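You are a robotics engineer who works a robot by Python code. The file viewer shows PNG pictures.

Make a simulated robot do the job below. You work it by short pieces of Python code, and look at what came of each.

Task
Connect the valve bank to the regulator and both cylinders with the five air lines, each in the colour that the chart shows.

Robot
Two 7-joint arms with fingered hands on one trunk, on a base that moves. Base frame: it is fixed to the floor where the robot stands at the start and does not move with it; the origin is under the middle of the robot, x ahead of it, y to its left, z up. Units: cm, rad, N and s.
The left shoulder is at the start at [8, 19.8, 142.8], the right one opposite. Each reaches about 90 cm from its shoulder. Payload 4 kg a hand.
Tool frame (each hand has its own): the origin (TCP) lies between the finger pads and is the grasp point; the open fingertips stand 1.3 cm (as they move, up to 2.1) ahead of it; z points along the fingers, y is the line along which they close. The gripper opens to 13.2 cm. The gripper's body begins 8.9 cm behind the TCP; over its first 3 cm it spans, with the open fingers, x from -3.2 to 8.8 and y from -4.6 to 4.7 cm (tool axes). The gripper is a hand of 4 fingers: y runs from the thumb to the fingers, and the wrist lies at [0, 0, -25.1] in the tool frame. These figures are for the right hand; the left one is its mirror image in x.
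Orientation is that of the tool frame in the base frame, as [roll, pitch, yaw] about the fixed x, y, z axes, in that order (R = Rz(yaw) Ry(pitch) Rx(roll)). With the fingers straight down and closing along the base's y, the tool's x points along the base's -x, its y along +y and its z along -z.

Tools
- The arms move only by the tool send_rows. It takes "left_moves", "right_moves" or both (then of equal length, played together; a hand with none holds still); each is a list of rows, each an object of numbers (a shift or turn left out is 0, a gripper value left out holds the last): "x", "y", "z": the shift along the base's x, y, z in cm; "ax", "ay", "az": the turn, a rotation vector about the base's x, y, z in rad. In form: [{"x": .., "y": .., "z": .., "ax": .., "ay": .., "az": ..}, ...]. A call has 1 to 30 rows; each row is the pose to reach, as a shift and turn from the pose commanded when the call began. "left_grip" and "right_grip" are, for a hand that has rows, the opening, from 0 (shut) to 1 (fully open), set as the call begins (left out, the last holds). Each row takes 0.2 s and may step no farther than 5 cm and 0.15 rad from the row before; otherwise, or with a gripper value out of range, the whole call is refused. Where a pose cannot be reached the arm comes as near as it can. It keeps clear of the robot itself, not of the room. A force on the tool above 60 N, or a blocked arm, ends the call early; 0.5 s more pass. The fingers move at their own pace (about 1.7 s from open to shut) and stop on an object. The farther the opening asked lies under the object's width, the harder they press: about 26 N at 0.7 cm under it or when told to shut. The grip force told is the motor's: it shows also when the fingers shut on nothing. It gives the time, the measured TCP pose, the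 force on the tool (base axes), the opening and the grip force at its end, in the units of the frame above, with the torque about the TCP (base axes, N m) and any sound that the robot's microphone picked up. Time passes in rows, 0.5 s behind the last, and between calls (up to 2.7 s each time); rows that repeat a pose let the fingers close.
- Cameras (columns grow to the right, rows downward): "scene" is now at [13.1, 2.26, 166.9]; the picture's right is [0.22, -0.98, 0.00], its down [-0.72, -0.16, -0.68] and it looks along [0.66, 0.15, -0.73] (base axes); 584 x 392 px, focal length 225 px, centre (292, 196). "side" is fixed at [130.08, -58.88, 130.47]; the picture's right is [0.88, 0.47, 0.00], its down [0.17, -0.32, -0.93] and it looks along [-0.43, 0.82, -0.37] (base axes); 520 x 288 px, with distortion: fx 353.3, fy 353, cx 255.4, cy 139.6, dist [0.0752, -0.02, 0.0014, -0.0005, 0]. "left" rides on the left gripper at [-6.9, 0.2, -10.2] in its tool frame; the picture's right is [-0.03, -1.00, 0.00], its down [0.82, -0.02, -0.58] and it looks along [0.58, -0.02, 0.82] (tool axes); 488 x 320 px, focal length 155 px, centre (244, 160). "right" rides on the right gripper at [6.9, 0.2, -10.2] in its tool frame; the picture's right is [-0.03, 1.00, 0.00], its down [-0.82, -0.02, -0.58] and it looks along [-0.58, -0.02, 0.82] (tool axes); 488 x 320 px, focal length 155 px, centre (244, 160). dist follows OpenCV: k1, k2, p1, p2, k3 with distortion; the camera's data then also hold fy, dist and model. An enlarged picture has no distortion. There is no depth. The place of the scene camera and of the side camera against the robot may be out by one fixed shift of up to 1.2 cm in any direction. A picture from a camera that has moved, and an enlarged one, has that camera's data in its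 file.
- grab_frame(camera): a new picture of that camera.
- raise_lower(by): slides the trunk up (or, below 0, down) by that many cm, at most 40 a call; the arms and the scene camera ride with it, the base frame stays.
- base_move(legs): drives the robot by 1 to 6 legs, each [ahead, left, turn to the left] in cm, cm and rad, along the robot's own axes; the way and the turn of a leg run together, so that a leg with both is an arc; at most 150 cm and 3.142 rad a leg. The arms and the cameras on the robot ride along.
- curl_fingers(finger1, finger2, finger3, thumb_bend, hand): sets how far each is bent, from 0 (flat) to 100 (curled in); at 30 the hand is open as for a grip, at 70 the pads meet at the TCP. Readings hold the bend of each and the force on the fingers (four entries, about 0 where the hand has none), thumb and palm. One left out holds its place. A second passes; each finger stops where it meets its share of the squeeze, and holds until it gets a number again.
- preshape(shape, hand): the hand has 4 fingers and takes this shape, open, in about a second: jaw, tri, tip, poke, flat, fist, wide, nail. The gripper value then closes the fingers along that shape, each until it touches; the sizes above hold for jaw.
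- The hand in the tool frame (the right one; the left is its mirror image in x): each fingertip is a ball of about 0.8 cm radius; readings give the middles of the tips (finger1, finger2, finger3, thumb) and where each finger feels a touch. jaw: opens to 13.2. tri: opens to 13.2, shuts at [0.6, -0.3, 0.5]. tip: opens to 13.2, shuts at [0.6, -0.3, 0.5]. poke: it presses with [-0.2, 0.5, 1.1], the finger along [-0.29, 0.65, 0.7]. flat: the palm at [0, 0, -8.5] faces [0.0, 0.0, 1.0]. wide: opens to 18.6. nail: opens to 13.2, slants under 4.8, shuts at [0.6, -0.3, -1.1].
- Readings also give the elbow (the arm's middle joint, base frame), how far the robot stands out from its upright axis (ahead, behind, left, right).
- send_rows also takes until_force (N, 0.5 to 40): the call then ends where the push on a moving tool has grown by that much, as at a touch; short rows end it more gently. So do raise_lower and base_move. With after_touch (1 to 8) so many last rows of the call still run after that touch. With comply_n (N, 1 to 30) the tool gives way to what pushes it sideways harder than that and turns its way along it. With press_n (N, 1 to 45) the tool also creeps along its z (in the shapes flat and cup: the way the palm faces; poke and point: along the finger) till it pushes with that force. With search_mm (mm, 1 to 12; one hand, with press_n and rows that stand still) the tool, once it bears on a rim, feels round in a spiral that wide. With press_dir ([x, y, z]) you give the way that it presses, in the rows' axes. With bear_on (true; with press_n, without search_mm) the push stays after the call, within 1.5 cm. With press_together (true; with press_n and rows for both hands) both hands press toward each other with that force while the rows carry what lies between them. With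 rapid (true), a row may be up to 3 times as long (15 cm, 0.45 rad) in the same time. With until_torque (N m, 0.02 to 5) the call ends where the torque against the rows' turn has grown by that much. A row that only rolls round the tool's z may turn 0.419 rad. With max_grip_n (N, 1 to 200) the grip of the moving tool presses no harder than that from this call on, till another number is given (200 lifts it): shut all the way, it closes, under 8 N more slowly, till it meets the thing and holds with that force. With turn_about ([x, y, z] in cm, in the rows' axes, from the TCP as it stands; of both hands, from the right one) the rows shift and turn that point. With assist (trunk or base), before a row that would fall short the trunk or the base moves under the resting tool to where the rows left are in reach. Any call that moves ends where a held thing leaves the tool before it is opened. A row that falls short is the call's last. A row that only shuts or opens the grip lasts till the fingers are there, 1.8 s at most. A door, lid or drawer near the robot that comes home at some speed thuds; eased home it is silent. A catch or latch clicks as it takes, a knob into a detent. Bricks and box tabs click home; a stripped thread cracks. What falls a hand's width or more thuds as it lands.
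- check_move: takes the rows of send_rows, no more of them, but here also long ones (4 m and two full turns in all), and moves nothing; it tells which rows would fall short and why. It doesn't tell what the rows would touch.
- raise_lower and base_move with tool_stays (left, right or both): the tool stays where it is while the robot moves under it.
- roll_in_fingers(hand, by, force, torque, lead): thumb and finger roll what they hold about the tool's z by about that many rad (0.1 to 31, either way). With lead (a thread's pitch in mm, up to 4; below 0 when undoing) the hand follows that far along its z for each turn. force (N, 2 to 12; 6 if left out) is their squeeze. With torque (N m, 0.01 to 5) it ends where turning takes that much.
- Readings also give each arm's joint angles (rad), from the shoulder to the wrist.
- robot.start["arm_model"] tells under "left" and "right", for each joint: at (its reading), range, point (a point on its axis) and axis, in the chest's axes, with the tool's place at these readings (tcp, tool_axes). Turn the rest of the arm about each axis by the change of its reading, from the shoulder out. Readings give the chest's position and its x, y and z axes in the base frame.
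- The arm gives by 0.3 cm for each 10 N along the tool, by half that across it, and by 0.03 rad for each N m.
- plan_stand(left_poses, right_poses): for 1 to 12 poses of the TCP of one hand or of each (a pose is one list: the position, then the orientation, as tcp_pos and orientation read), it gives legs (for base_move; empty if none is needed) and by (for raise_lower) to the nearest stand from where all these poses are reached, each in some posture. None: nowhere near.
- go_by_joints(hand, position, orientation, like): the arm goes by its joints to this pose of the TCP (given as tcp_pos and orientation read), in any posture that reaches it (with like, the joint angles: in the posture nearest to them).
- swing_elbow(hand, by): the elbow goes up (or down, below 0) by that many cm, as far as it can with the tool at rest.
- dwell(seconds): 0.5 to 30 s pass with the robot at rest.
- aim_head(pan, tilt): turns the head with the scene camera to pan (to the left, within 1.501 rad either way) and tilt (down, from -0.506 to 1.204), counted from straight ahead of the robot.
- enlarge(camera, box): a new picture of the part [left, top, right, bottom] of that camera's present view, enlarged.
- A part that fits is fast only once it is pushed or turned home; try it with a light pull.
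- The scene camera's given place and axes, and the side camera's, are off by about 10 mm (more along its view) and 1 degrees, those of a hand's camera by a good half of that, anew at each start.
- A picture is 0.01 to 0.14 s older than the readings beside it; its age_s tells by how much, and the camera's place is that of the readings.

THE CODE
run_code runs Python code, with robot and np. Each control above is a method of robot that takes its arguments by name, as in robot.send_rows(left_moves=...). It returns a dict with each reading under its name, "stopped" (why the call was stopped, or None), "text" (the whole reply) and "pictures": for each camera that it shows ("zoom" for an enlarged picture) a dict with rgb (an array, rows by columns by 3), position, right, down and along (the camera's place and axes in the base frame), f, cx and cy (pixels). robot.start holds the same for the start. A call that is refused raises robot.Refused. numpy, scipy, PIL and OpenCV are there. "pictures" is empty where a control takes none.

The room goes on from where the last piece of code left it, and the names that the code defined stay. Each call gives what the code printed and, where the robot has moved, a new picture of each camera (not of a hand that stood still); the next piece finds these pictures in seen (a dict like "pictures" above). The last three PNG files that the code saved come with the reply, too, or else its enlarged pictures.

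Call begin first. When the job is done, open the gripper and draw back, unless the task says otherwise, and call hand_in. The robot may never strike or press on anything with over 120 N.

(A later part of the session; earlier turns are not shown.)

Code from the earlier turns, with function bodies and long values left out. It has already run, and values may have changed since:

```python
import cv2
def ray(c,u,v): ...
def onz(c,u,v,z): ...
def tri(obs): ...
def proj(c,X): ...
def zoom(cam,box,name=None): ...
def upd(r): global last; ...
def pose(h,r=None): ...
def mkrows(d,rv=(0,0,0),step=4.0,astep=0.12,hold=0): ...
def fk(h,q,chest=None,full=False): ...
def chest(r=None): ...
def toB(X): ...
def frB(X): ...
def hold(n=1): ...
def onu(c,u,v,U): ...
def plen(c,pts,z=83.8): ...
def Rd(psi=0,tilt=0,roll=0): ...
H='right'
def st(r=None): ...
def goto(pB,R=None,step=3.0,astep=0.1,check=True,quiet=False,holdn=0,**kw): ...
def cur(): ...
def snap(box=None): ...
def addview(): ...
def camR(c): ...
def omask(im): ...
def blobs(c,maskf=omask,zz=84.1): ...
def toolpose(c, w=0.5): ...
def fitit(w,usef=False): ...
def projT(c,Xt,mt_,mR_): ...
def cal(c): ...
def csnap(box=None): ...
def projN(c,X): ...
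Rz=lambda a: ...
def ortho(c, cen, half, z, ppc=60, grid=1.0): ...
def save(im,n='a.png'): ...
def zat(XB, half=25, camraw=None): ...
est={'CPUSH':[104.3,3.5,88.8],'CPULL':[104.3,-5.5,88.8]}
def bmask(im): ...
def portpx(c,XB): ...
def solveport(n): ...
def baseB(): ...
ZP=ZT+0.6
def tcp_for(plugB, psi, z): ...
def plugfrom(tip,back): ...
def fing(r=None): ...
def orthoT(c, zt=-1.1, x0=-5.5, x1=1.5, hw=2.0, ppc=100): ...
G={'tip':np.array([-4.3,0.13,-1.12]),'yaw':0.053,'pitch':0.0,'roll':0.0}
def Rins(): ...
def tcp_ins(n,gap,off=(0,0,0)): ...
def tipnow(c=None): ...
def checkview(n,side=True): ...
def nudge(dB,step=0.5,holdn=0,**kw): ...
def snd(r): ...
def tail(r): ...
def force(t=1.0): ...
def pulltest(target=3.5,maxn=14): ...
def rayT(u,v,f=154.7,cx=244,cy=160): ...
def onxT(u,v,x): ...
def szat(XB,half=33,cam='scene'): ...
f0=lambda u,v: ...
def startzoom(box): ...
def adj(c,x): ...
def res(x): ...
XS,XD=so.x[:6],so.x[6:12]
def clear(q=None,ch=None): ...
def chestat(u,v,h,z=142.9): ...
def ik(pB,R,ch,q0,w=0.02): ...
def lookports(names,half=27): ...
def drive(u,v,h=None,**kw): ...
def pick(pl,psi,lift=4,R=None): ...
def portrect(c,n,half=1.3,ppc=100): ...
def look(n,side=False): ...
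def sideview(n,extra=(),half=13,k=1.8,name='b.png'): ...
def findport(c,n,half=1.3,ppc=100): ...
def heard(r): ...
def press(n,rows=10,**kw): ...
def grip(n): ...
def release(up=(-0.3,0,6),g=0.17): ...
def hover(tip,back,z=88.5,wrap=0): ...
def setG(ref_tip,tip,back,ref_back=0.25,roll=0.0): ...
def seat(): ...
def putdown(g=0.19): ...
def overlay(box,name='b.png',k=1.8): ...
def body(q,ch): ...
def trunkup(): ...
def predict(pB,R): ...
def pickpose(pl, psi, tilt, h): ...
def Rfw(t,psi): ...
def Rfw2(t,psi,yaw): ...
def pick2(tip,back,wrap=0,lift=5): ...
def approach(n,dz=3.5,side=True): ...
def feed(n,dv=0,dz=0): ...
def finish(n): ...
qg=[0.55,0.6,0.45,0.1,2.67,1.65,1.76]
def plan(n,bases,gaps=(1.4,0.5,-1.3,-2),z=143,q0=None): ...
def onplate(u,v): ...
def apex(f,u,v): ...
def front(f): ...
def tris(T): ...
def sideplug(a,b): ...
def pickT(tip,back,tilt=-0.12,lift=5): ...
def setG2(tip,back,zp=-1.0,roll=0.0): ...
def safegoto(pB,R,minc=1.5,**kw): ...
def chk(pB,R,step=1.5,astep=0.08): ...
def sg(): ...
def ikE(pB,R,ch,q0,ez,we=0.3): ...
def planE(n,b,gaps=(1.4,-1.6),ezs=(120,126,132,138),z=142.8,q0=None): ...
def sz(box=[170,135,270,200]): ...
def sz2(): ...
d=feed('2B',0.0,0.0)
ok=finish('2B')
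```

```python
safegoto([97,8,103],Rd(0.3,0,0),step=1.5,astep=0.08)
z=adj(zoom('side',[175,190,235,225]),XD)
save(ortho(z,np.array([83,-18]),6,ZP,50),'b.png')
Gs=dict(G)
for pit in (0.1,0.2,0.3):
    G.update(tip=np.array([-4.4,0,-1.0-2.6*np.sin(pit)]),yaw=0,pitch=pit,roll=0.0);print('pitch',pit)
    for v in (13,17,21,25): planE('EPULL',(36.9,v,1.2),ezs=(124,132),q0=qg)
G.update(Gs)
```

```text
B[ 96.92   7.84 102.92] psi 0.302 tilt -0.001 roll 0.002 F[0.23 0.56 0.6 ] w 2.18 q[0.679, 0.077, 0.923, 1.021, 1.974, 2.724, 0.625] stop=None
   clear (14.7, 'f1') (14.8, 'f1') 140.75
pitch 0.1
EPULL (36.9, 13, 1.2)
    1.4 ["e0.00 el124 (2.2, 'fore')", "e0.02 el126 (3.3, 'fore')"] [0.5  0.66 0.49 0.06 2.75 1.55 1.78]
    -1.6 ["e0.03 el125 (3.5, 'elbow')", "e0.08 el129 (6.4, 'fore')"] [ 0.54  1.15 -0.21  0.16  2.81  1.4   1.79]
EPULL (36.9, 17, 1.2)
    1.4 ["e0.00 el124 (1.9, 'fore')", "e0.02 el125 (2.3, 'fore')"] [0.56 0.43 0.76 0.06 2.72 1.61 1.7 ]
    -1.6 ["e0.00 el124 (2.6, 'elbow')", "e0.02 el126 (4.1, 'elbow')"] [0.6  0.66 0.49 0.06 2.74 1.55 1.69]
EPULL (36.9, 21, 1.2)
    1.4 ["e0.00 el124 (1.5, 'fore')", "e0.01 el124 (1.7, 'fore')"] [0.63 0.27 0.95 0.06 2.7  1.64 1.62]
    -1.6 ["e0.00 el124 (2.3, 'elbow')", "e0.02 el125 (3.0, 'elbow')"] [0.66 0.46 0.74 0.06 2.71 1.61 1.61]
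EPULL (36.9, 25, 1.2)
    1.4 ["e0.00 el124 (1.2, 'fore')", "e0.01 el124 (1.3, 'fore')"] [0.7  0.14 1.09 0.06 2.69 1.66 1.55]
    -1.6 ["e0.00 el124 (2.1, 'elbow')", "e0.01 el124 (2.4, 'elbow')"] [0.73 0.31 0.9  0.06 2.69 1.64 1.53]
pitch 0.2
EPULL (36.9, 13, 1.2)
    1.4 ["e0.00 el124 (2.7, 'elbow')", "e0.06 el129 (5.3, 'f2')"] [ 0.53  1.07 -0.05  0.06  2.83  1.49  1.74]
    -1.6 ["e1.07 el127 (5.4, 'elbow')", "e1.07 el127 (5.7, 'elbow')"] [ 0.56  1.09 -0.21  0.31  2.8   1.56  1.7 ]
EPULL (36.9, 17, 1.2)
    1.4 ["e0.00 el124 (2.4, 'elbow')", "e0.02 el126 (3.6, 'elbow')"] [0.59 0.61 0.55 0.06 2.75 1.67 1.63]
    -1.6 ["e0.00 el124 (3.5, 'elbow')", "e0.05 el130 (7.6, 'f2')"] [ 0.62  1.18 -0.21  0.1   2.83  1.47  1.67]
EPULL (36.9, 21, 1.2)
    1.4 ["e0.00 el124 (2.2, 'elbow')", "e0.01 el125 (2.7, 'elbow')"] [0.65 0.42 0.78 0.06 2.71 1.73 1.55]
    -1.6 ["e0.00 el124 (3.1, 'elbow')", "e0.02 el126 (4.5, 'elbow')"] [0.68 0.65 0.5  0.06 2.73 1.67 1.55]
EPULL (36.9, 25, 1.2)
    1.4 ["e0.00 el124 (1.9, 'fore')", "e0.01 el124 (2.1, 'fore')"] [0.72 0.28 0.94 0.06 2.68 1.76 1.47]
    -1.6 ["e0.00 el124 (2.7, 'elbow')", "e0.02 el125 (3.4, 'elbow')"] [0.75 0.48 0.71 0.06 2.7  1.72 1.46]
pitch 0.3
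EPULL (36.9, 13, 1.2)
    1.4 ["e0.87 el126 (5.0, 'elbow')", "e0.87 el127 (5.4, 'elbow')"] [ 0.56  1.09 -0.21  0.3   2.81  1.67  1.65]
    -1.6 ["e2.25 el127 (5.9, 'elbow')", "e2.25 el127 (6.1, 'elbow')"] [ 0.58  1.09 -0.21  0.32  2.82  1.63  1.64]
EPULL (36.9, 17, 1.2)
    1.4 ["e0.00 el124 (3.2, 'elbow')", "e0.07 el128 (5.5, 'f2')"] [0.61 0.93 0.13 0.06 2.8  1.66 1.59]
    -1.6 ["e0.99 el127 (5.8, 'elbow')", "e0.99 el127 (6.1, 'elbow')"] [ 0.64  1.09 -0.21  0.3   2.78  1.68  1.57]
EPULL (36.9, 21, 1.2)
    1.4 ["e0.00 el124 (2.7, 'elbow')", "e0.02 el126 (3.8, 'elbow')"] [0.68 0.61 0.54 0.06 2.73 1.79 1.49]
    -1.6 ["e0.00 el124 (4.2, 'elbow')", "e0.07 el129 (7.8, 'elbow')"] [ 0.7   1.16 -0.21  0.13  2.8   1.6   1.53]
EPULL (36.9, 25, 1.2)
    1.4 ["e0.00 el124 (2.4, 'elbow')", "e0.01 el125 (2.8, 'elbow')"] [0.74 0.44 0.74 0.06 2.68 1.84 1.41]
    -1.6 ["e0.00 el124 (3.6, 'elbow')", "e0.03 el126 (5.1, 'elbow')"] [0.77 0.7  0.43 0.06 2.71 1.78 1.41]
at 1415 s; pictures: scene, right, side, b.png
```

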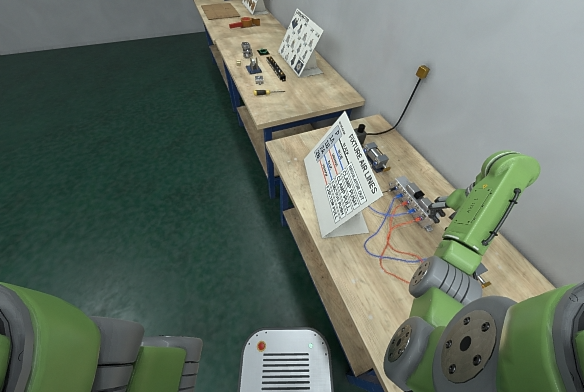

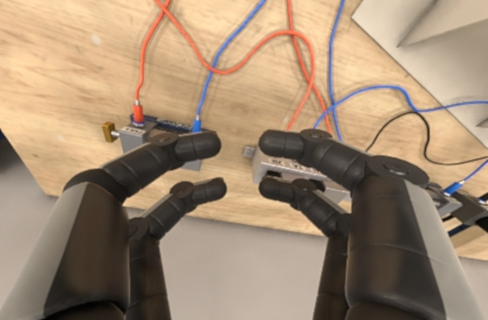

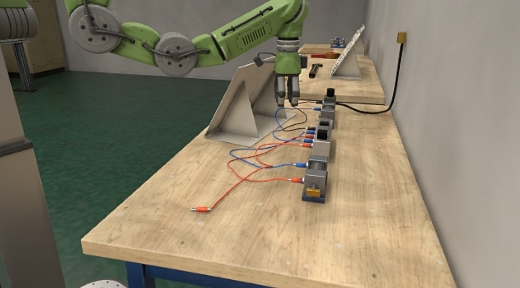

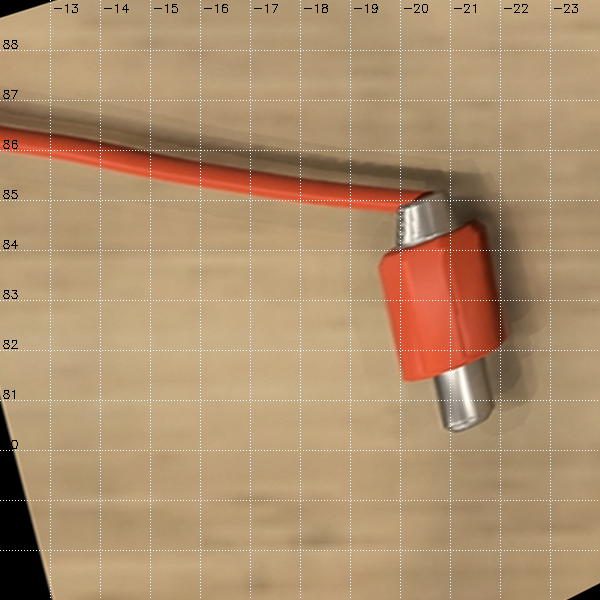

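```python
goto([90,-12,102],Rd(1.8),step=2,astep=0.12)
drive(13,-33,1.2,tool_stays='right')
goto([85,-20.5,96],Rd(3.32),step=2,astep=0.12)
upd(robot.send_rows(right_moves=hold(3),right_grip=0.175))
c=hover((80.4,-21.3),(85,-20.45),wrap=1)
```

```text
B[ 89.82 -12.04 102.2 ] psi 1.801 tilt -0.005 roll -0.001 F[-0.31 -0.44 -0.8 ] w 2.18 q[1.098, -0.714, 1.522, 1.155, 2.096, 2.573, -1.168] stop=None
base [ 13.44 -32.47   1.2 ] None B[ 90.26 -11.62 102.04] psi 1.795 tilt -0.007 roll 0.005 F[-0.17  0.14  0.4 ] w 2.18 q[0.85, 0.749, 0.487, 0.483, 2.398, 2.136, -0.614] stop=None
B[ 84.82 -20.67  96.22] psi -2.960 tilt 0.003 roll -0.002 F[0.26 0.25 0.4 ] w 2.18 q[0.981, 0.234, 0.951, 0.497, 2.438, 2.079, -2.239] stop=None
[ 82.95 -20.83] 3.324314214351891
B[ 84.77 -20.51  88.42] psi -2.956 tilt 0.000 roll -0.001 F[-0.19  0.05  0.  ] w 2.27 q[0.976, 0.304, 0.71, 0.501, 2.566, 1.831, -2.108] stop=None
at 1429 s; pictures: scene, right, left, side, a.png
```

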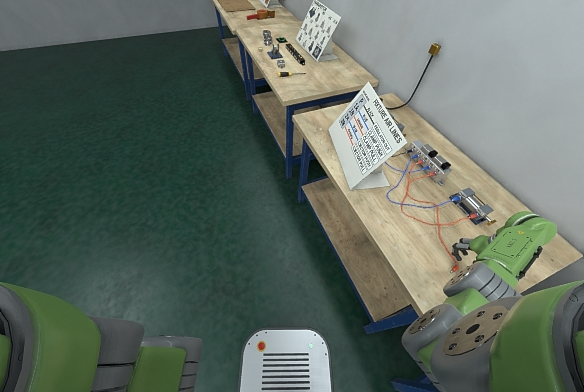

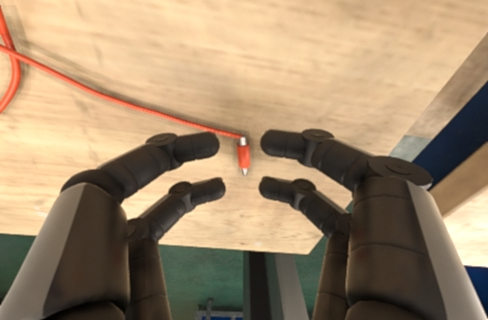

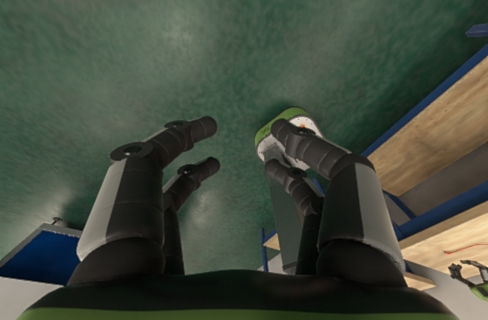

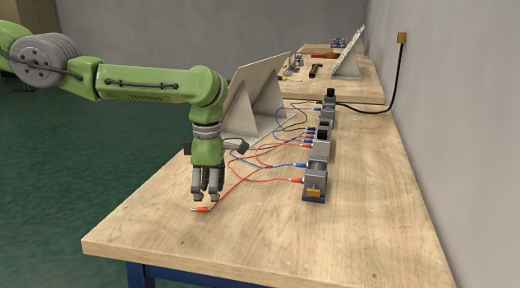

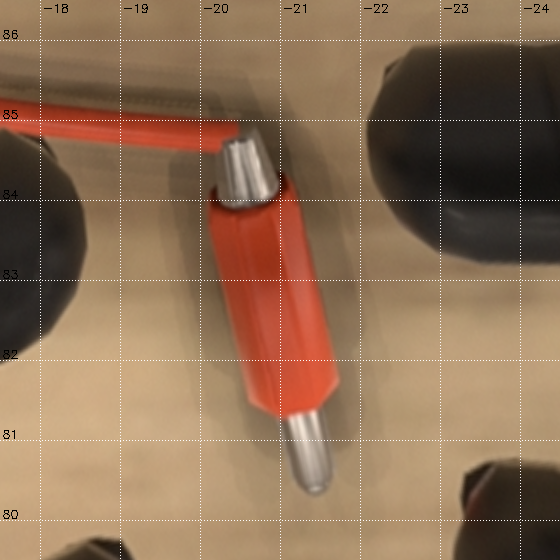

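```python
pl,psi=plugfrom((80.33,-21.45),(84.85,-20.47));psi+=2*np.pi;tl=-0.28
pB,R=pickpose(pl,psi,tl,2.5);goto(pB,R,step=1.0,astep=0.06)
pB,R=pickpose(pl,psi,tl,-0.45);goto(pB,R,step=0.2,until_force=2)
r=upd(robot.send_rows(right_moves=hold(8),right_grip=0.0,max_grip_n=5,press_n=2.5,press_dir=[0,0,-1]));print(fing(),r.get('right_touch'))
nudge([0,0,1.0],step=0.4);print(fing())
c0=csnap([204,150,284,220])
pB,R=pickpose(np.array([74.5,-20.5]),3.85,tl,1.0);chk(list(pB),R)
save(orthoT(c0,-1.0),'a.png')
```

```text
B[ 84.92 -20.49  86.7 ] psi -2.931 tilt -0.279 roll -0.002 F[-0.02 -0.1  -0.3 ] w 2.27 q[0.977, -0.01, 0.782, 0.801, 2.688, 1.538, -2.007] stop=None
B[ 84.97 -20.35  84.39] psi -2.931 tilt -0.277 roll -0.002 F[ 0.42 -0.41  0.9 ] w 2.29 q[0.972, 0.026, 0.714, 0.77, 2.717, 1.459, -1.972] stop=stopped in row 15 (right hand): the force on the tool changed by as much as was asked; the commanded pose now lies on the row's line, as far along as the tool got
tips[[1.82, 0.41, -1.1], [-1.76, 1.17, -1.27], [-1.77, -1.17, -1.22], [1.79, -0.77, -1.07]] ff[0.0, 5.3, 5.9, 0.0, 0.0, 0.1] gf 5.0 w 0.28 [None, [-1.95, 0.71, -0.97], [-1.96, -0.8, -0.94], None]
B[ 84.88 -20.37  85.06] psi -2.931 tilt -0.279 roll -0.002 F[ 0.61 -0.04 -0.4 ] w 0.28 q[0.972, 0.014, 0.733, 0.782, 2.707, 1.484, -1.981] stop=None
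tips[[1.82, 0.41, -1.1], [-1.76, 1.17, -1.27], [-1.77, -1.17, -1.22], [1.79, -0.77, -1.07]] ff[0.0, 4.3, 4.3, 0.1, 0.1, 0.1] gf 5.4 w 0.28
[np.float64(76.04453491359556), np.float64(-19.17669938780096), np.float64(85.26027918527355)] every row is in reach
at 1438 s; pictures: scene, right, side, a.png
```

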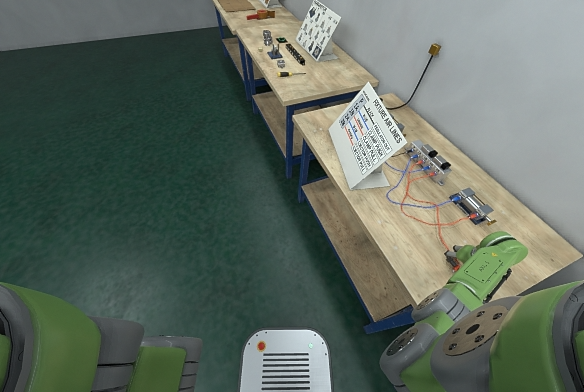

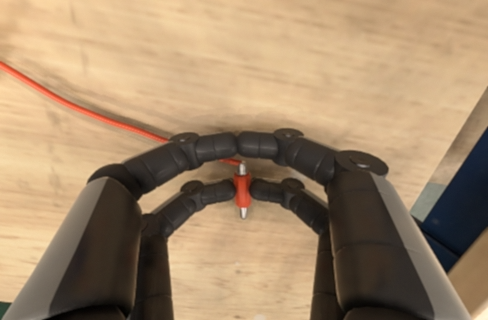

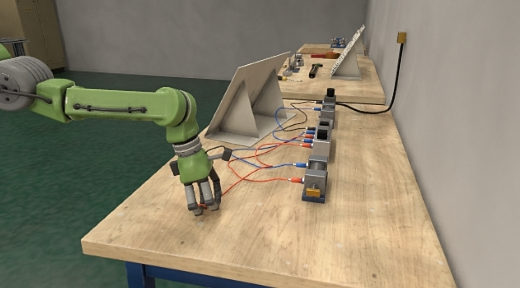

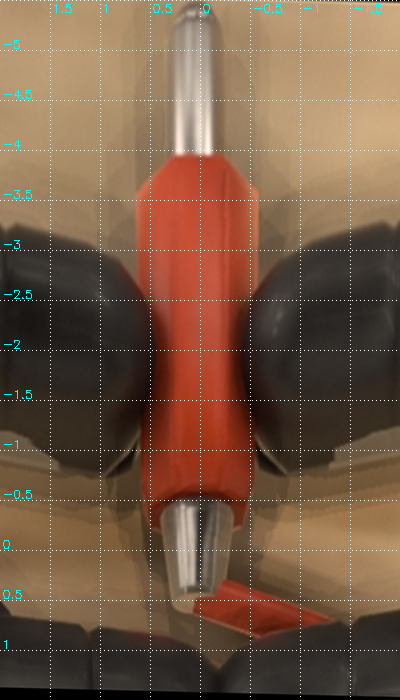

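```python
goto(pB,R,step=0.5,astep=0.04)
upd(robot.dwell(seconds=0.5))
c=robot.grab_frame(camera='right')['pictures']['right'];save(cv2.resize(c['rgb'],None,fx=2,fy=2),'b.png');print(fing())
```

```text
B[ 76.05 -19.07  85.16] psi -2.434 tilt -0.278 roll 0.002 F[ 0.34 -0.29 -0.2 ] w 0.28 q[0.972, -0.337, 0.909, 1.004, 2.801, 1.585, -2.532] stop=None
tips[[1.82, 0.41, -1.1], [-1.76, 1.17, -1.27], [-1.77, -1.17, -1.22], [1.79, -0.77, -1.07]] ff[0.0, 4.2, 4.3, 0.0, 0.0, 0.0] gf 4.6 w 0.28
at 1443 s; pictures: scene, right, side, b.png
```

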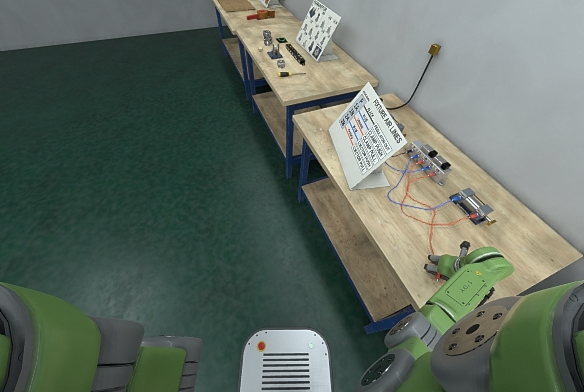

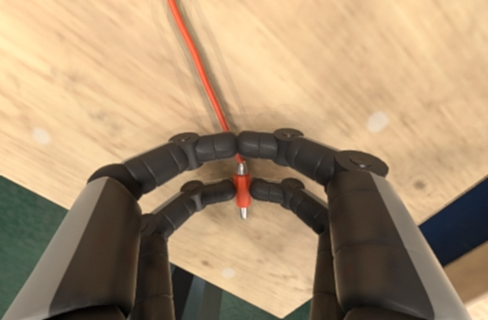

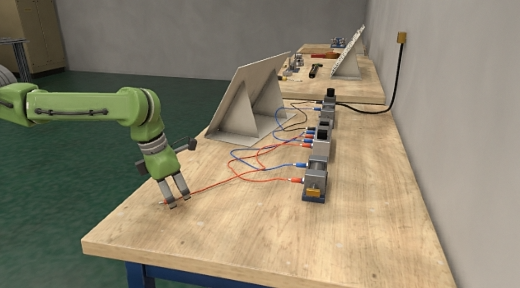

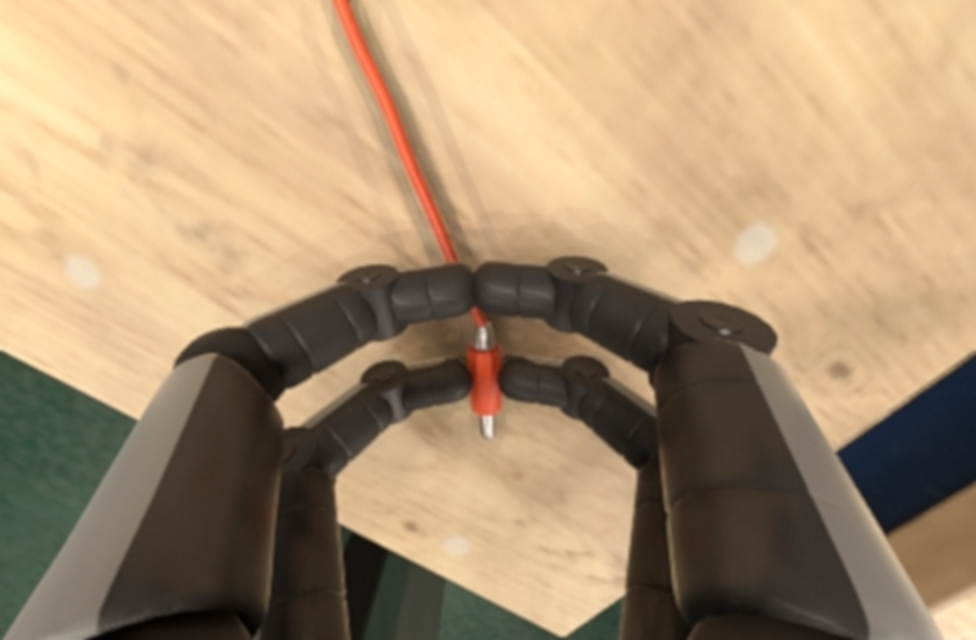

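```python
pB,R=pickpose(np.array([74.6,-21.0]),4.05,tl,0.9);goto(pB,R,step=0.4,astep=0.04)
pB,R=pickpose(np.array([74.6,-21.0]),4.05,tl,-0.3);goto(pB,R,step=0.2,until_force=1.5)
upd(robot.send_rows(right_moves=hold(5),right_grip=0.18));print(fing())
nudge([0,0,3.5],step=1)
goto(tcp_for([74.6,-21],4.05,88.5),Rd(4.05),step=1,astep=0.06);upd(robot.dwell(seconds=0.5))
c=zat([75,-20.5,ZP],50);save(ortho(c,np.array([75,-20]),4,ZP,70),'a.png')
```

```text
B[ 75.76 -19.47  85.3 ] psi -2.235 tilt -0.286 roll 0.005 F[-0.07  0.12 -0.1 ] w 0.28 q[1.012, -0.333, 0.925, 0.984, 2.847, 1.621, -2.793] stop=None
B[ 75.89 -19.45  84.2 ] psi -2.231 tilt -0.277 roll -0.001 F[-0.05 -0.19  0.2 ] w 0.28 q[1.012, -0.307, 0.894, 0.956, 2.855, 1.597, -2.791] stop=stopped in row 7 (right hand): the force on the tool changed by as much as was asked; the commanded pose now lies on the row's line, as far along as the tool got
tips[[1.84, 2.02, -1.0], [-1.76, 2.09, -1.11], [-1.87, -2.09, -1.07], [1.79, -1.96, -0.96]] ff[0.1, 1.5, 1.6, 0.0, 0.0, 0.0] gf 0.1 w 2.46
B[ 75.91 -19.46  87.65] psi -2.231 tilt -0.279 roll -0.001 F[ 0.05  1.12 -0.1 ] w 2.33 q[1.014, -0.349, 0.977, 1.007, 2.805, 1.712, -2.824] stop=None
B[ 75.9  -19.52  88.61] psi -2.232 tilt -0.000 roll -0.001 F[-1.25 -0.94  0.2 ] w 2.33 q[0.909, -0.159, 1.009, 0.771, 2.491, 1.981, -2.841] stop=None
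at 1452 s; pictures: scene, right, side, a.png
```

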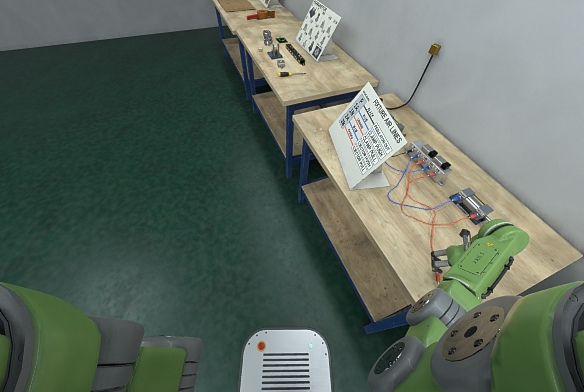

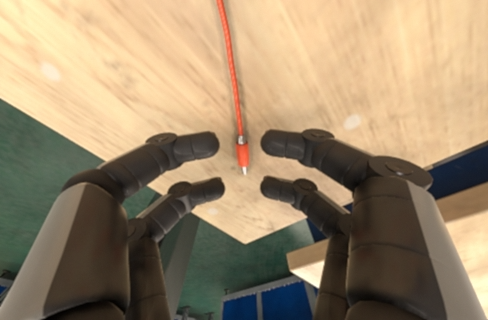

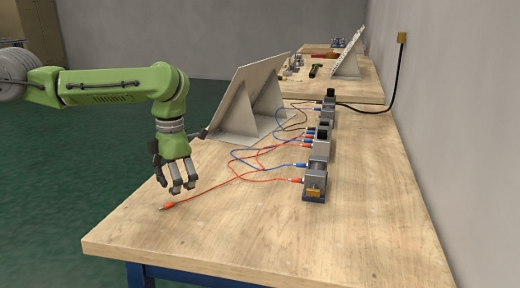

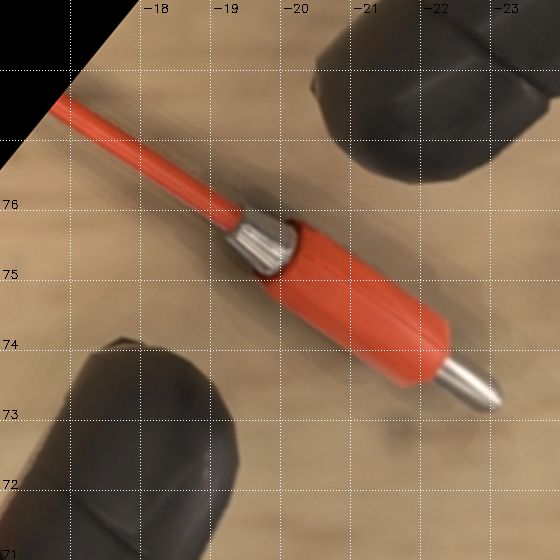

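```python
cg0,cg1=pickT((73.2,-23.13),(75.8,-19.37),tilt=-0.04,lift=5)
```

```text
B[ 75.63 -19.54  83.72] psi -2.181 tilt -0.042 roll 0.003 F[ 1.39 -0.22  0.6 ] w 2.36 q[0.923, -0.134, 0.878, 0.771, 2.611, 1.789, -2.813] stop=stopped in row 9 (right hand): the force on the tool changed by as much as was asked; the commanded pose now lies on the row's line, as far along as the tool got
tips[[1.71, 0.58, -0.97], [-1.8, 1.19, -1.18], [-1.78, -1.24, -1.09], [1.77, -0.83, -1.01]] ff[0.1, 4.0, 4.4, 0.1, 1.6, 0.0] gf 4.6 w 0.15 [None, [-1.93, 0.62, -1.04], [-1.85, -0.71, -1.12], [1.39, -0.32, -0.16]]
B[ 75.8  -19.44  88.74] psi -2.179 tilt -0.043 roll 0.001 F[ 0.42 -0.41 -0.3 ] w 0.16 q[0.923, -0.197, 1.016, 0.817, 2.532, 1.953, -2.892] stop=None
tips[[1.71, 0.58, -0.97], [-1.83, 1.13, -1.11], [-1.78, -1.24, -1.09], [1.77, -0.83, -1.01]] ff[0.0, 10.0, 10.2, 0.0, 0.0, 0.1] gf 12.6 w 0.0
[None, [-1.89, 0.56, -1.06], [-1.76, -0.59, -1.08], None]
at 1461 s; pictures: scene, right, side, a.png
```

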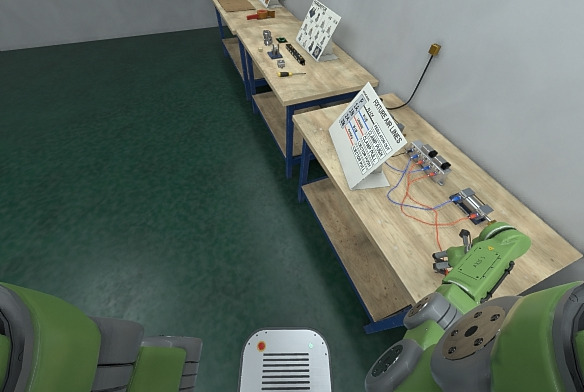

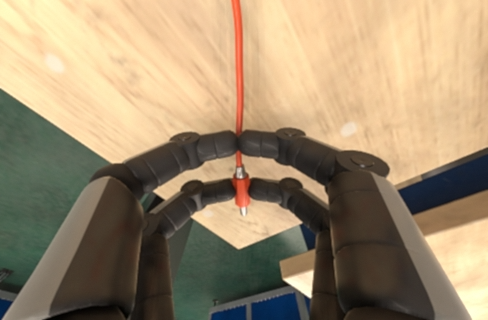

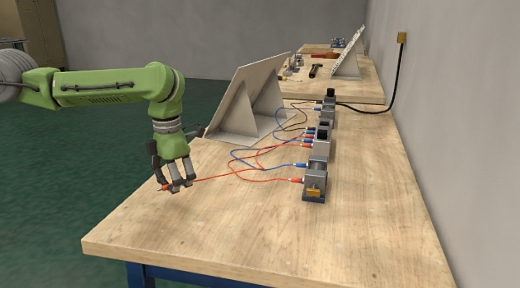

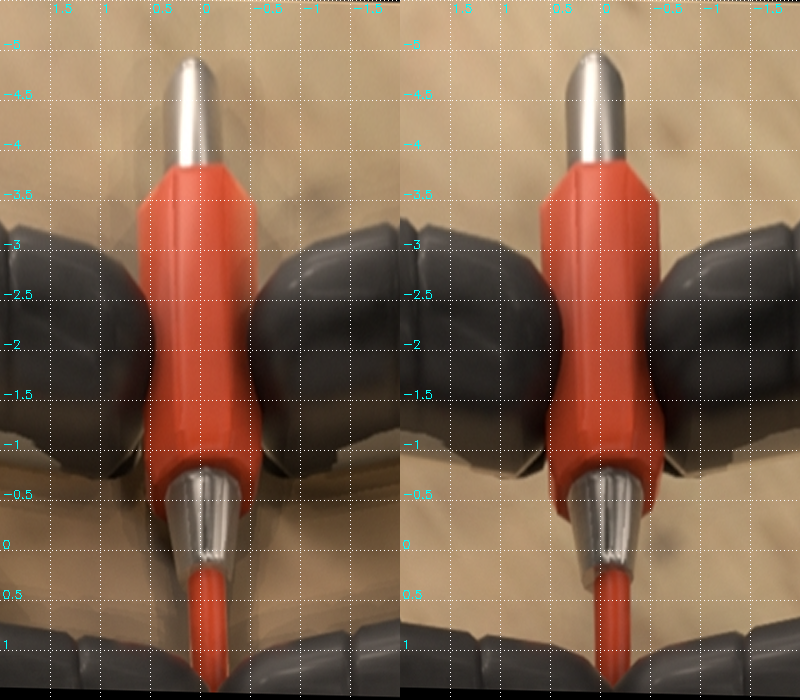

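```python
ims=[]
safegoto([77,-11,98],Rd(3.4),step=1.2,astep=0.07);sg()
drive(24,-24,1.2,tool_stays='right');trunkup()
safegoto([86,3,103],Rd(2.4),step=1.2,astep=0.07);sg()
drive(36,-8,1.2,tool_stays='right');trunkup()
safegoto([98,20,103],Rd(1.5),step=1.2,astep=0.07);sg()
save(np.hstack([cv2.resize(i[40:250,140:380],None,fx=2.7,fy=2.7,interpolation=cv2.INTER_CUBIC) for i in ims]),'a.png');print(fing())
```

```text
B[ 76.87 -11.05  97.9 ] psi -2.877 tilt -0.004 roll -0.002 F[0.46 0.2  0.2 ] w 0.0 q[0.744, 0.007, 1.056, 0.759, 2.311, 2.288, -2.211] stop=None
   clear (24.6, 'f1') (24.9, 'f1') 140.69
base [ 24.09 -24.32   1.2 ] None B[ 76.99 -11.57  97.93] psi -2.878 tilt 0.002 roll 0.001 F[-0.29 -0.34 -1.  ] w 0.0 q[0.831, -0.637, 1.372, 1.145, 2.227, 2.407, -2.381] stop=None
chest z 142.57
B[ 86.05   3.17 102.98] psi 2.399 tilt -0.001 roll -0.001 F[-0.26 -0.66 -0.1 ] w 0.0 q[0.618, 0.162, 0.922, 0.826, 2.187, 2.459, -1.199] stop=None
   clear (12.7, 'palm') (12.8, 'palm') 142.53
base [35.98 -7.74  1.2 ] None B[ 86.22   3.55 102.98] psi 2.401 tilt -0.001 roll -0.002 F[-0.11 -0.49  0.2 ] w 0.0 q[0.85, -0.747, 1.401, 1.328, 2.065, 2.616, -1.557] stop=None
chest z 142.76
B[ 98.04  20.03 102.95] psi 1.504 tilt 0.004 roll -0.002 F[0.36 0.22 0.5 ] w 0.0 q[0.62, 0.208, 0.766, 0.979, 2.129, 2.541, -0.368] stop=None
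   clear (10.9, 'elbow') ((10.0, 'elbow'), (11.4, 'elbow')) 143.41
tips[[1.71, 0.58, -0.97], [-1.83, 1.13, -1.11], [-1.79, -1.12, -1.22], [1.77, -0.83, -1.01]] ff[0.0, 10.2, 10.4, 0.0, 0.0, 0.0] gf 11.8 w 0.0
at 1485 s; pictures: scene, right, left, side, a.png
```

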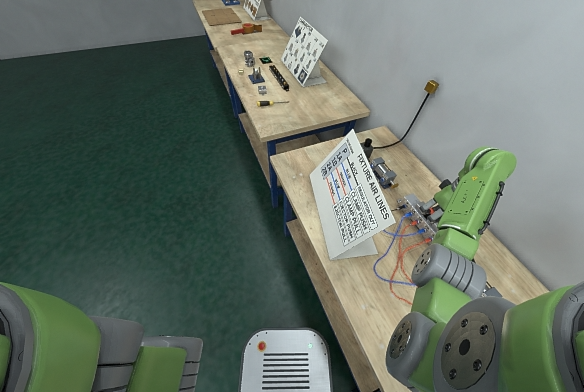

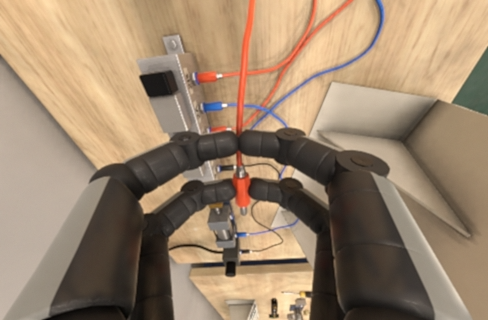

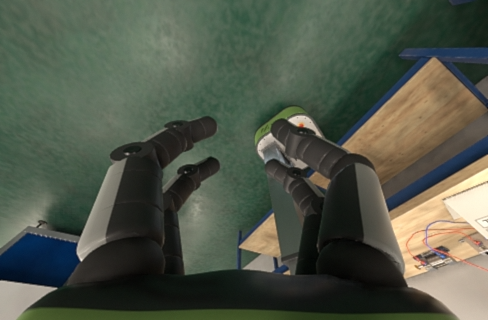

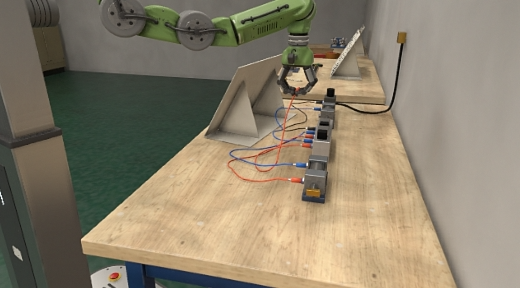

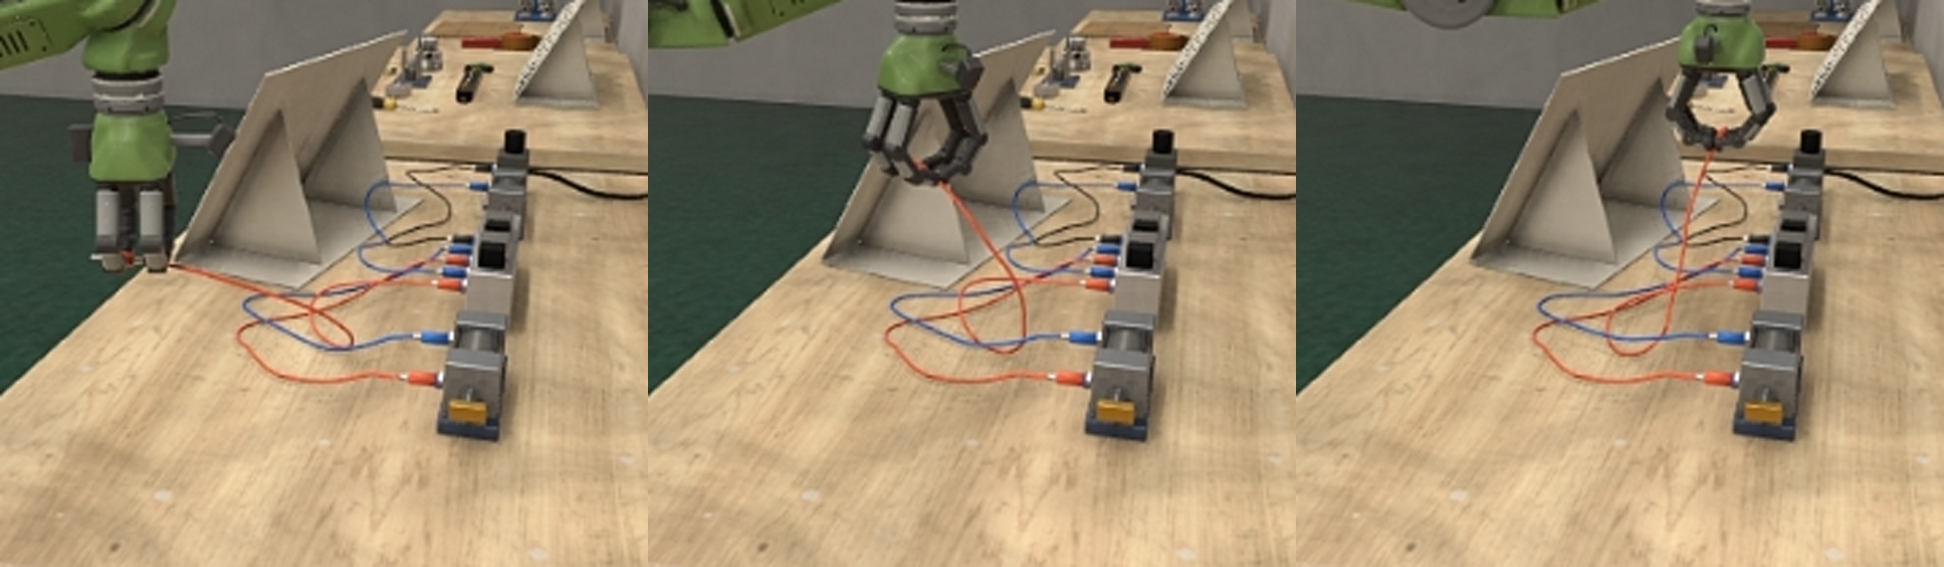

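```python
ims=[]
def sz3(): ims.append(zoom('side',[230,70,350,190])['rgb'])
safegoto([100,26,112],Rd(1.3,0.2),step=1.0,astep=0.06,until_force=3)
drive(36.3,10,1.2,tool_stays='right');trunkup()
safegoto([100,38,118],Rd(1.1,0.35),step=0.8,astep=0.06,until_force=3);sz3()
safegoto([100,45,121],Rd(1.1,0.4),step=0.6,astep=0.06,until_force=3);sz3()
save(cv2.resize(np.hstack(ims),None,fx=1.8,fy=1.8,interpolation=cv2.INTER_CUBIC),'a.png');print(fing())
```

```text
B[100.02  25.97 111.85] psi 1.298 tilt 0.197 roll 0.003 F[ 0.88 -0.2  -0.5 ] w 0.0 q[0.606, 0.278, 0.988, 0.787, 2.339, 2.442, -0.016] stop=None
   clear (12.0, 'f1') (12.1, 'f1') 143.4
base [35.89 10.71  1.2 ] None B[ 99.88  26.37 111.85] psi 1.298 tilt 0.199 roll 0.003 F[-0.08  0.53 -1.3 ] w 0.0 q[0.944, -0.168, 1.41, 0.84, 2.26, 2.606, -0.456] stop=None
chest z 143.26
B[100.25  37.94 118.1 ] psi 1.099 tilt 0.348 roll 0.001 F[-0.66  0.26  0.  ] w 0.0 q[0.735, 0.04, 1.236, 0.986, 2.311, 2.587, 0.0] stop=None
   clear (11.7, 'disc') ((9.4, 'disc'), (12.4, 'disc')) 143.22
B[ 99.82  45.1  120.85] psi 1.098 tilt 0.397 roll 0.005 F[ 0.31  0.44 -0.2 ] w 0.0 q[0.609, 0.127, 1.358, 0.724, 2.466, 2.353, 0.278] stop=None
   clear (13.3, 'disc') ((12.5, 'disc'), (13.2, 'f2')) 143.22
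tips[[1.71, 0.58, -0.97], [-1.83, 1.13, -1.11], [-1.79, -1.12, -1.22], [1.77, -0.83, -1.01]] ff[0.0, 10.1, 10.4, 0.1, 0.0, 0.0] gf 12.1 w 0.0
at 1506 s; pictures: scene, right, left, side, a.png
```

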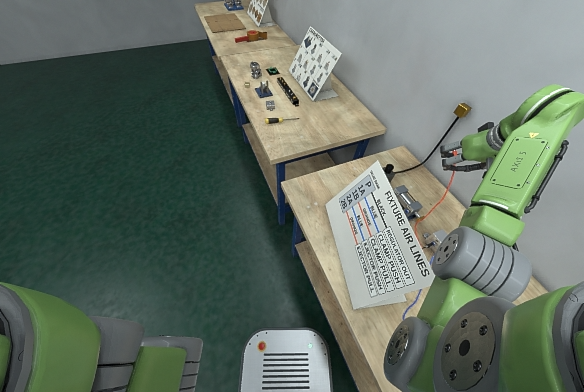

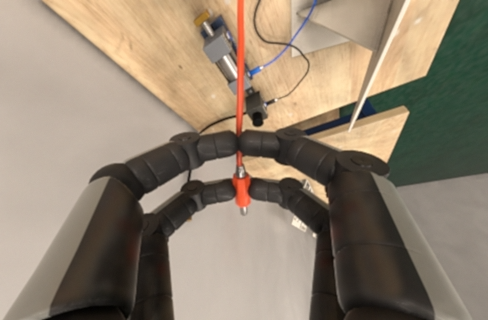

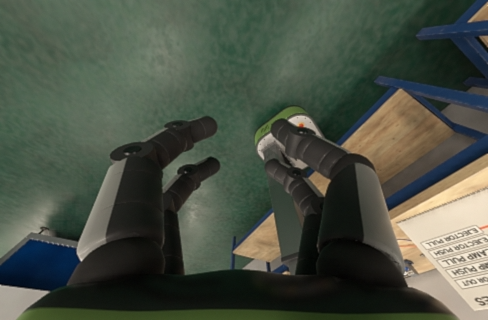

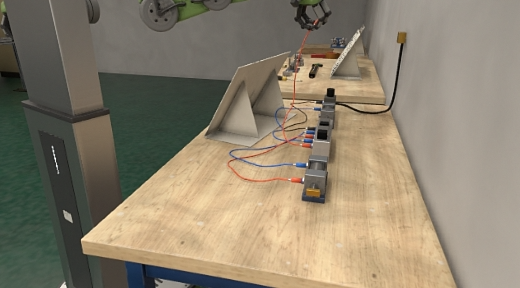

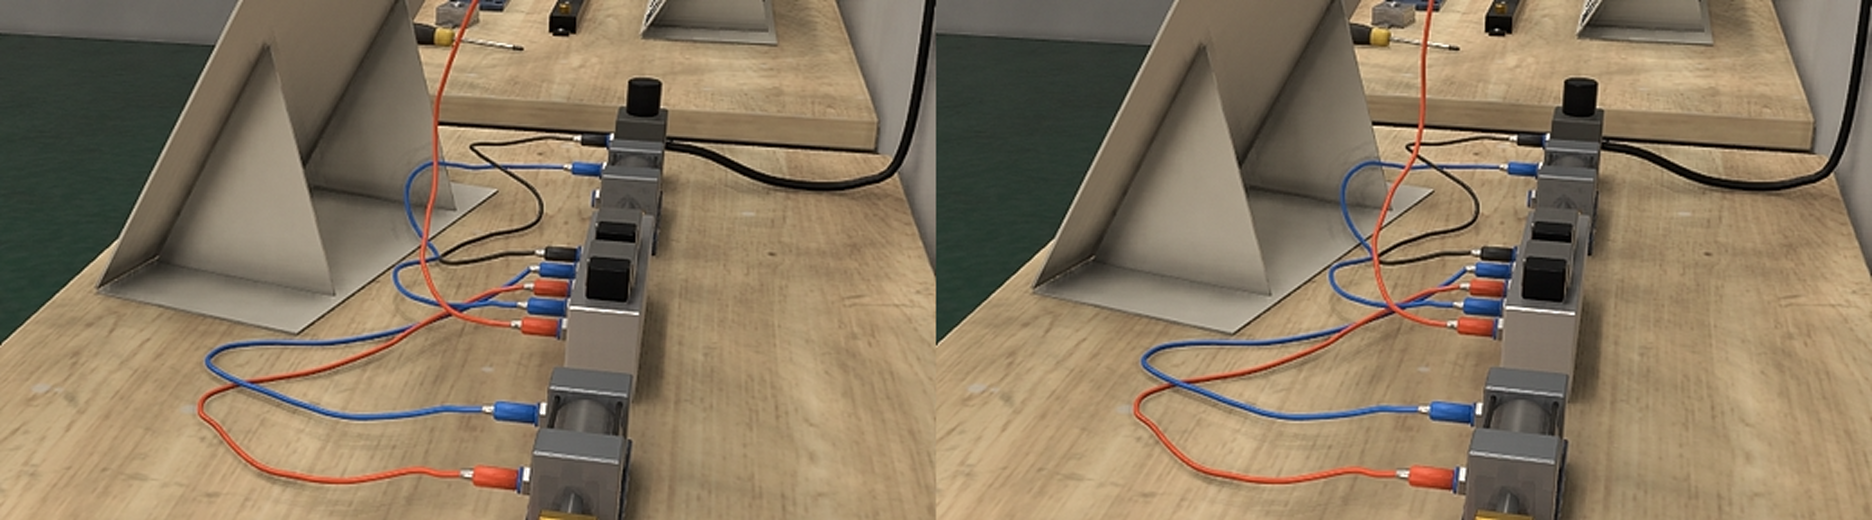

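```python
safegoto([101.5,46,106],Rd(0.4,0.0),step=1.0,astep=0.06,until_force=3)
upd(robot.dwell(seconds=0.5))
c=csnap([199,150,289,235]);save(orthoT(c,-1.0,x0=-6.5),'c.png')
z=zoom('side',[240,50,350,160]);save(cv2.resize(z['rgb'],None,fx=2,fy=2,interpolation=cv2.INTER_CUBIC),'b.png')
```

```text
B[101.71  45.95 105.97] psi 0.402 tilt 0.007 roll -0.005 F[0.73 0.04 0.4 ] w 0.0 q[0.527, 0.525, 0.916, 0.304, 2.382, 2.164, 1.086] stop=None
   clear (8.5, 'cam') (8.6, 'cam') 142.62
at 1513 s; pictures: scene, right, side, c.png, b.png
```

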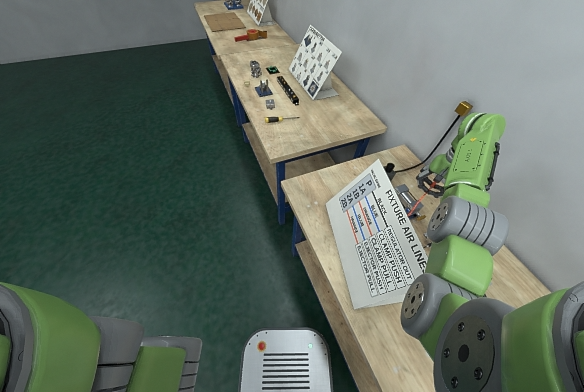

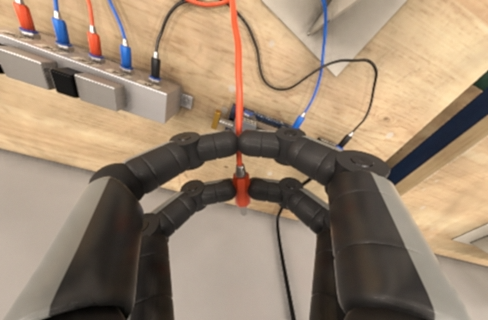

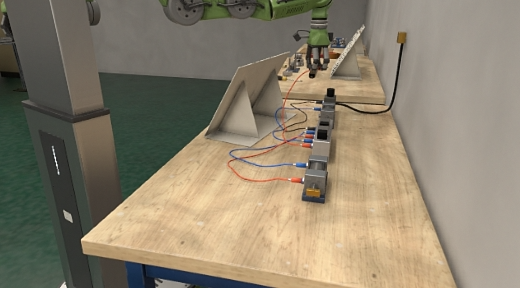

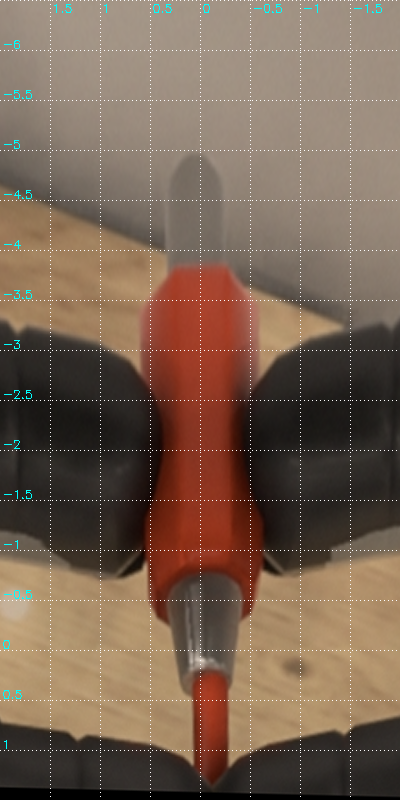

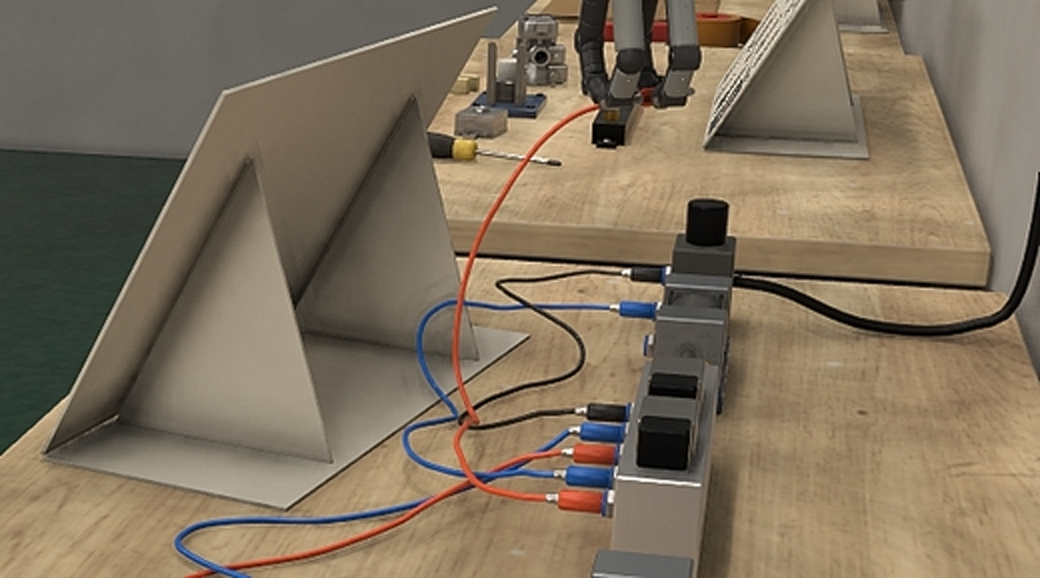

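```python
setG2((-4.97,0.05),(0.23,-0.07),-1.0,roll=0.0)
for v in (13,15,17): planE('EPULL',(36.7,v,1.2),ezs=(124,132))
```

```text
{'tip': array([-4.41,  0.06, -1.26]), 'yaw': 0.03036528750612646, 'pitch': 0.10016224509444266, 'roll': 0.0} s 2.5975894949429463
EPULL (36.7, 13, 1.2)
    1.4 ["e0.00 el124 (2.2, 'fore')", "e0.02 el126 (3.4, 'fore')"] [0.51 0.68 0.47 0.06 2.76 1.54 1.81]
    -1.6 ["e0.07 el125 (3.9, 'elbow')", "e0.12 el129 (6.2, 'fore')"] [ 0.54  1.14 -0.21  0.19  2.8   1.42  1.82]
EPULL (36.7, 15, 1.2)
    1.4 ["e0.00 el124 (2.0, 'fore')", "e0.02 el125 (2.8, 'fore')"] [0.54 0.55 0.63 0.06 2.74 1.58 1.77]
    -1.6 ["e0.00 el124 (2.8, 'elbow')", "e0.04 el127 (5.2, 'elbow')"] [0.57 0.84 0.27 0.06 2.77 1.49 1.77]
EPULL (36.7, 17, 1.2)
    1.4 ["e0.00 el124 (1.9, 'fore')", "e0.02 el125 (2.3, 'fore')"] [0.57 0.45 0.75 0.06 2.72 1.6  1.73]
    -1.6 ["e0.00 el124 (2.6, 'elbow')", "e0.02 el126 (4.2, 'elbow')"] [0.6  0.68 0.47 0.06 2.75 1.55 1.72]
at 1513 s; pictures: none, as the robot has not moved
```

```python
drive(36.8,14.8,1.2,tool_stays='right');trunkup();upd(robot.swing_elbow(hand=H,by=6));print(clear())
for dz,du in ((11,0.8),(6.5,0.2),(3.5,0),(1.5,0),(0,0)):
    r=safegoto(tcp_ins('EPULL',1.3,(du,0,dz)),Rins(),step=0.7,astep=0.06,until_force=3)
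    if r['stopped']: break
    trunkup();upd(robot.swing_elbow(hand=H,by=4));print('    ',clear())
e=look('EPULL');sideview('EPULL',[(tipnow(),(255,255,0))],half=14)
c=csnap([199,150,289,235]);save(orthoT(c,-1.0,x0=-6.5),'c.png')
```

```text
base [36.78 14.37  1.2 ] None B[101.38  45.73 105.84] psi 0.401 tilt 0.006 roll -0.005 F[-0.09 -0.39  0.2 ] w 0.0 q[0.572, 0.319, 1.108, 0.361, 2.339, 2.232, 0.998] stop=None
chest z 142.7
(8.3, 'cam')
B[98.27 47.88 98.59] psi -0.017 tilt -0.098 roll 0.004 F[ 0.03  1.02 -0.2 ] w 0.0 q[0.538, 0.356, 0.983, 0.279, 2.496, 2.087, 1.545] stop=None
   clear (3.7, 'cam') (3.7, 'cam') 141.87
chest z 141.87
     (3.7, 'cam')
B[97.84 47.91 93.69] psi -0.017 tilt -0.101 roll -0.002 F[ 0.43 -0.82 -0.1 ] w 0.0 q[0.532, 0.384, 0.862, 0.248, 2.588, 1.913, 1.635] stop=None
   clear (3.7, 'cam') (3.7, 'cam') 142.23
chest z 142.23
     (4.0, 'cam')
B[97.32 47.81 90.94] psi -0.017 tilt -0.099 roll 0.001 F[-0.62  0.86  0.  ] w 0.0 q[0.527, 0.382, 0.792, 0.278, 2.618, 1.852, 1.667] stop=None
   clear (4.1, 'fore') ((2.7, 'elbow'), (4.4, 'fore')) 143.16
chest z 143.15
     (4.6, 'cam')
B[97.65 47.75 88.7 ] psi -0.017 tilt -0.101 roll -0.002 F[ 0.35  0.64 -0.1 ] w 0.0 q[0.531, 0.459, 0.73, 0.152, 2.688, 1.702, 1.726] stop=None
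   clear (3.8, 'fore') ((2.8, 'fore'), (3.4, 'fore')) 142.74
chest z 142.74
     (3.8, 'fore')
B[97.48 47.76 87.15] psi -0.017 tilt -0.101 roll -0.002 F[-0.52  0.84 -0.2 ] w 0.0 q[0.527, 0.503, 0.66, 0.117, 2.723, 1.621, 1.759] stop=None
   clear (3.1, 'fore') ((2.3, 'fore'), (2.7, 'fore')) 142.78
chest z 143.06
     (3.0, 'fore')
port seen [103.38  47.82  88.02] q 0.89 tip [101.99  47.83  88.01] gap 1.39 err v 0.00 z -0.00 (3.0, 'fore')
port px [563.59 258.88] px per cm u,v,z [[48.1, 3.6], [4.4, -14.0], [3.0, -45.5]]
at 1537 s; pictures: scene, right, left, side, a.png, b.png, c.png
```

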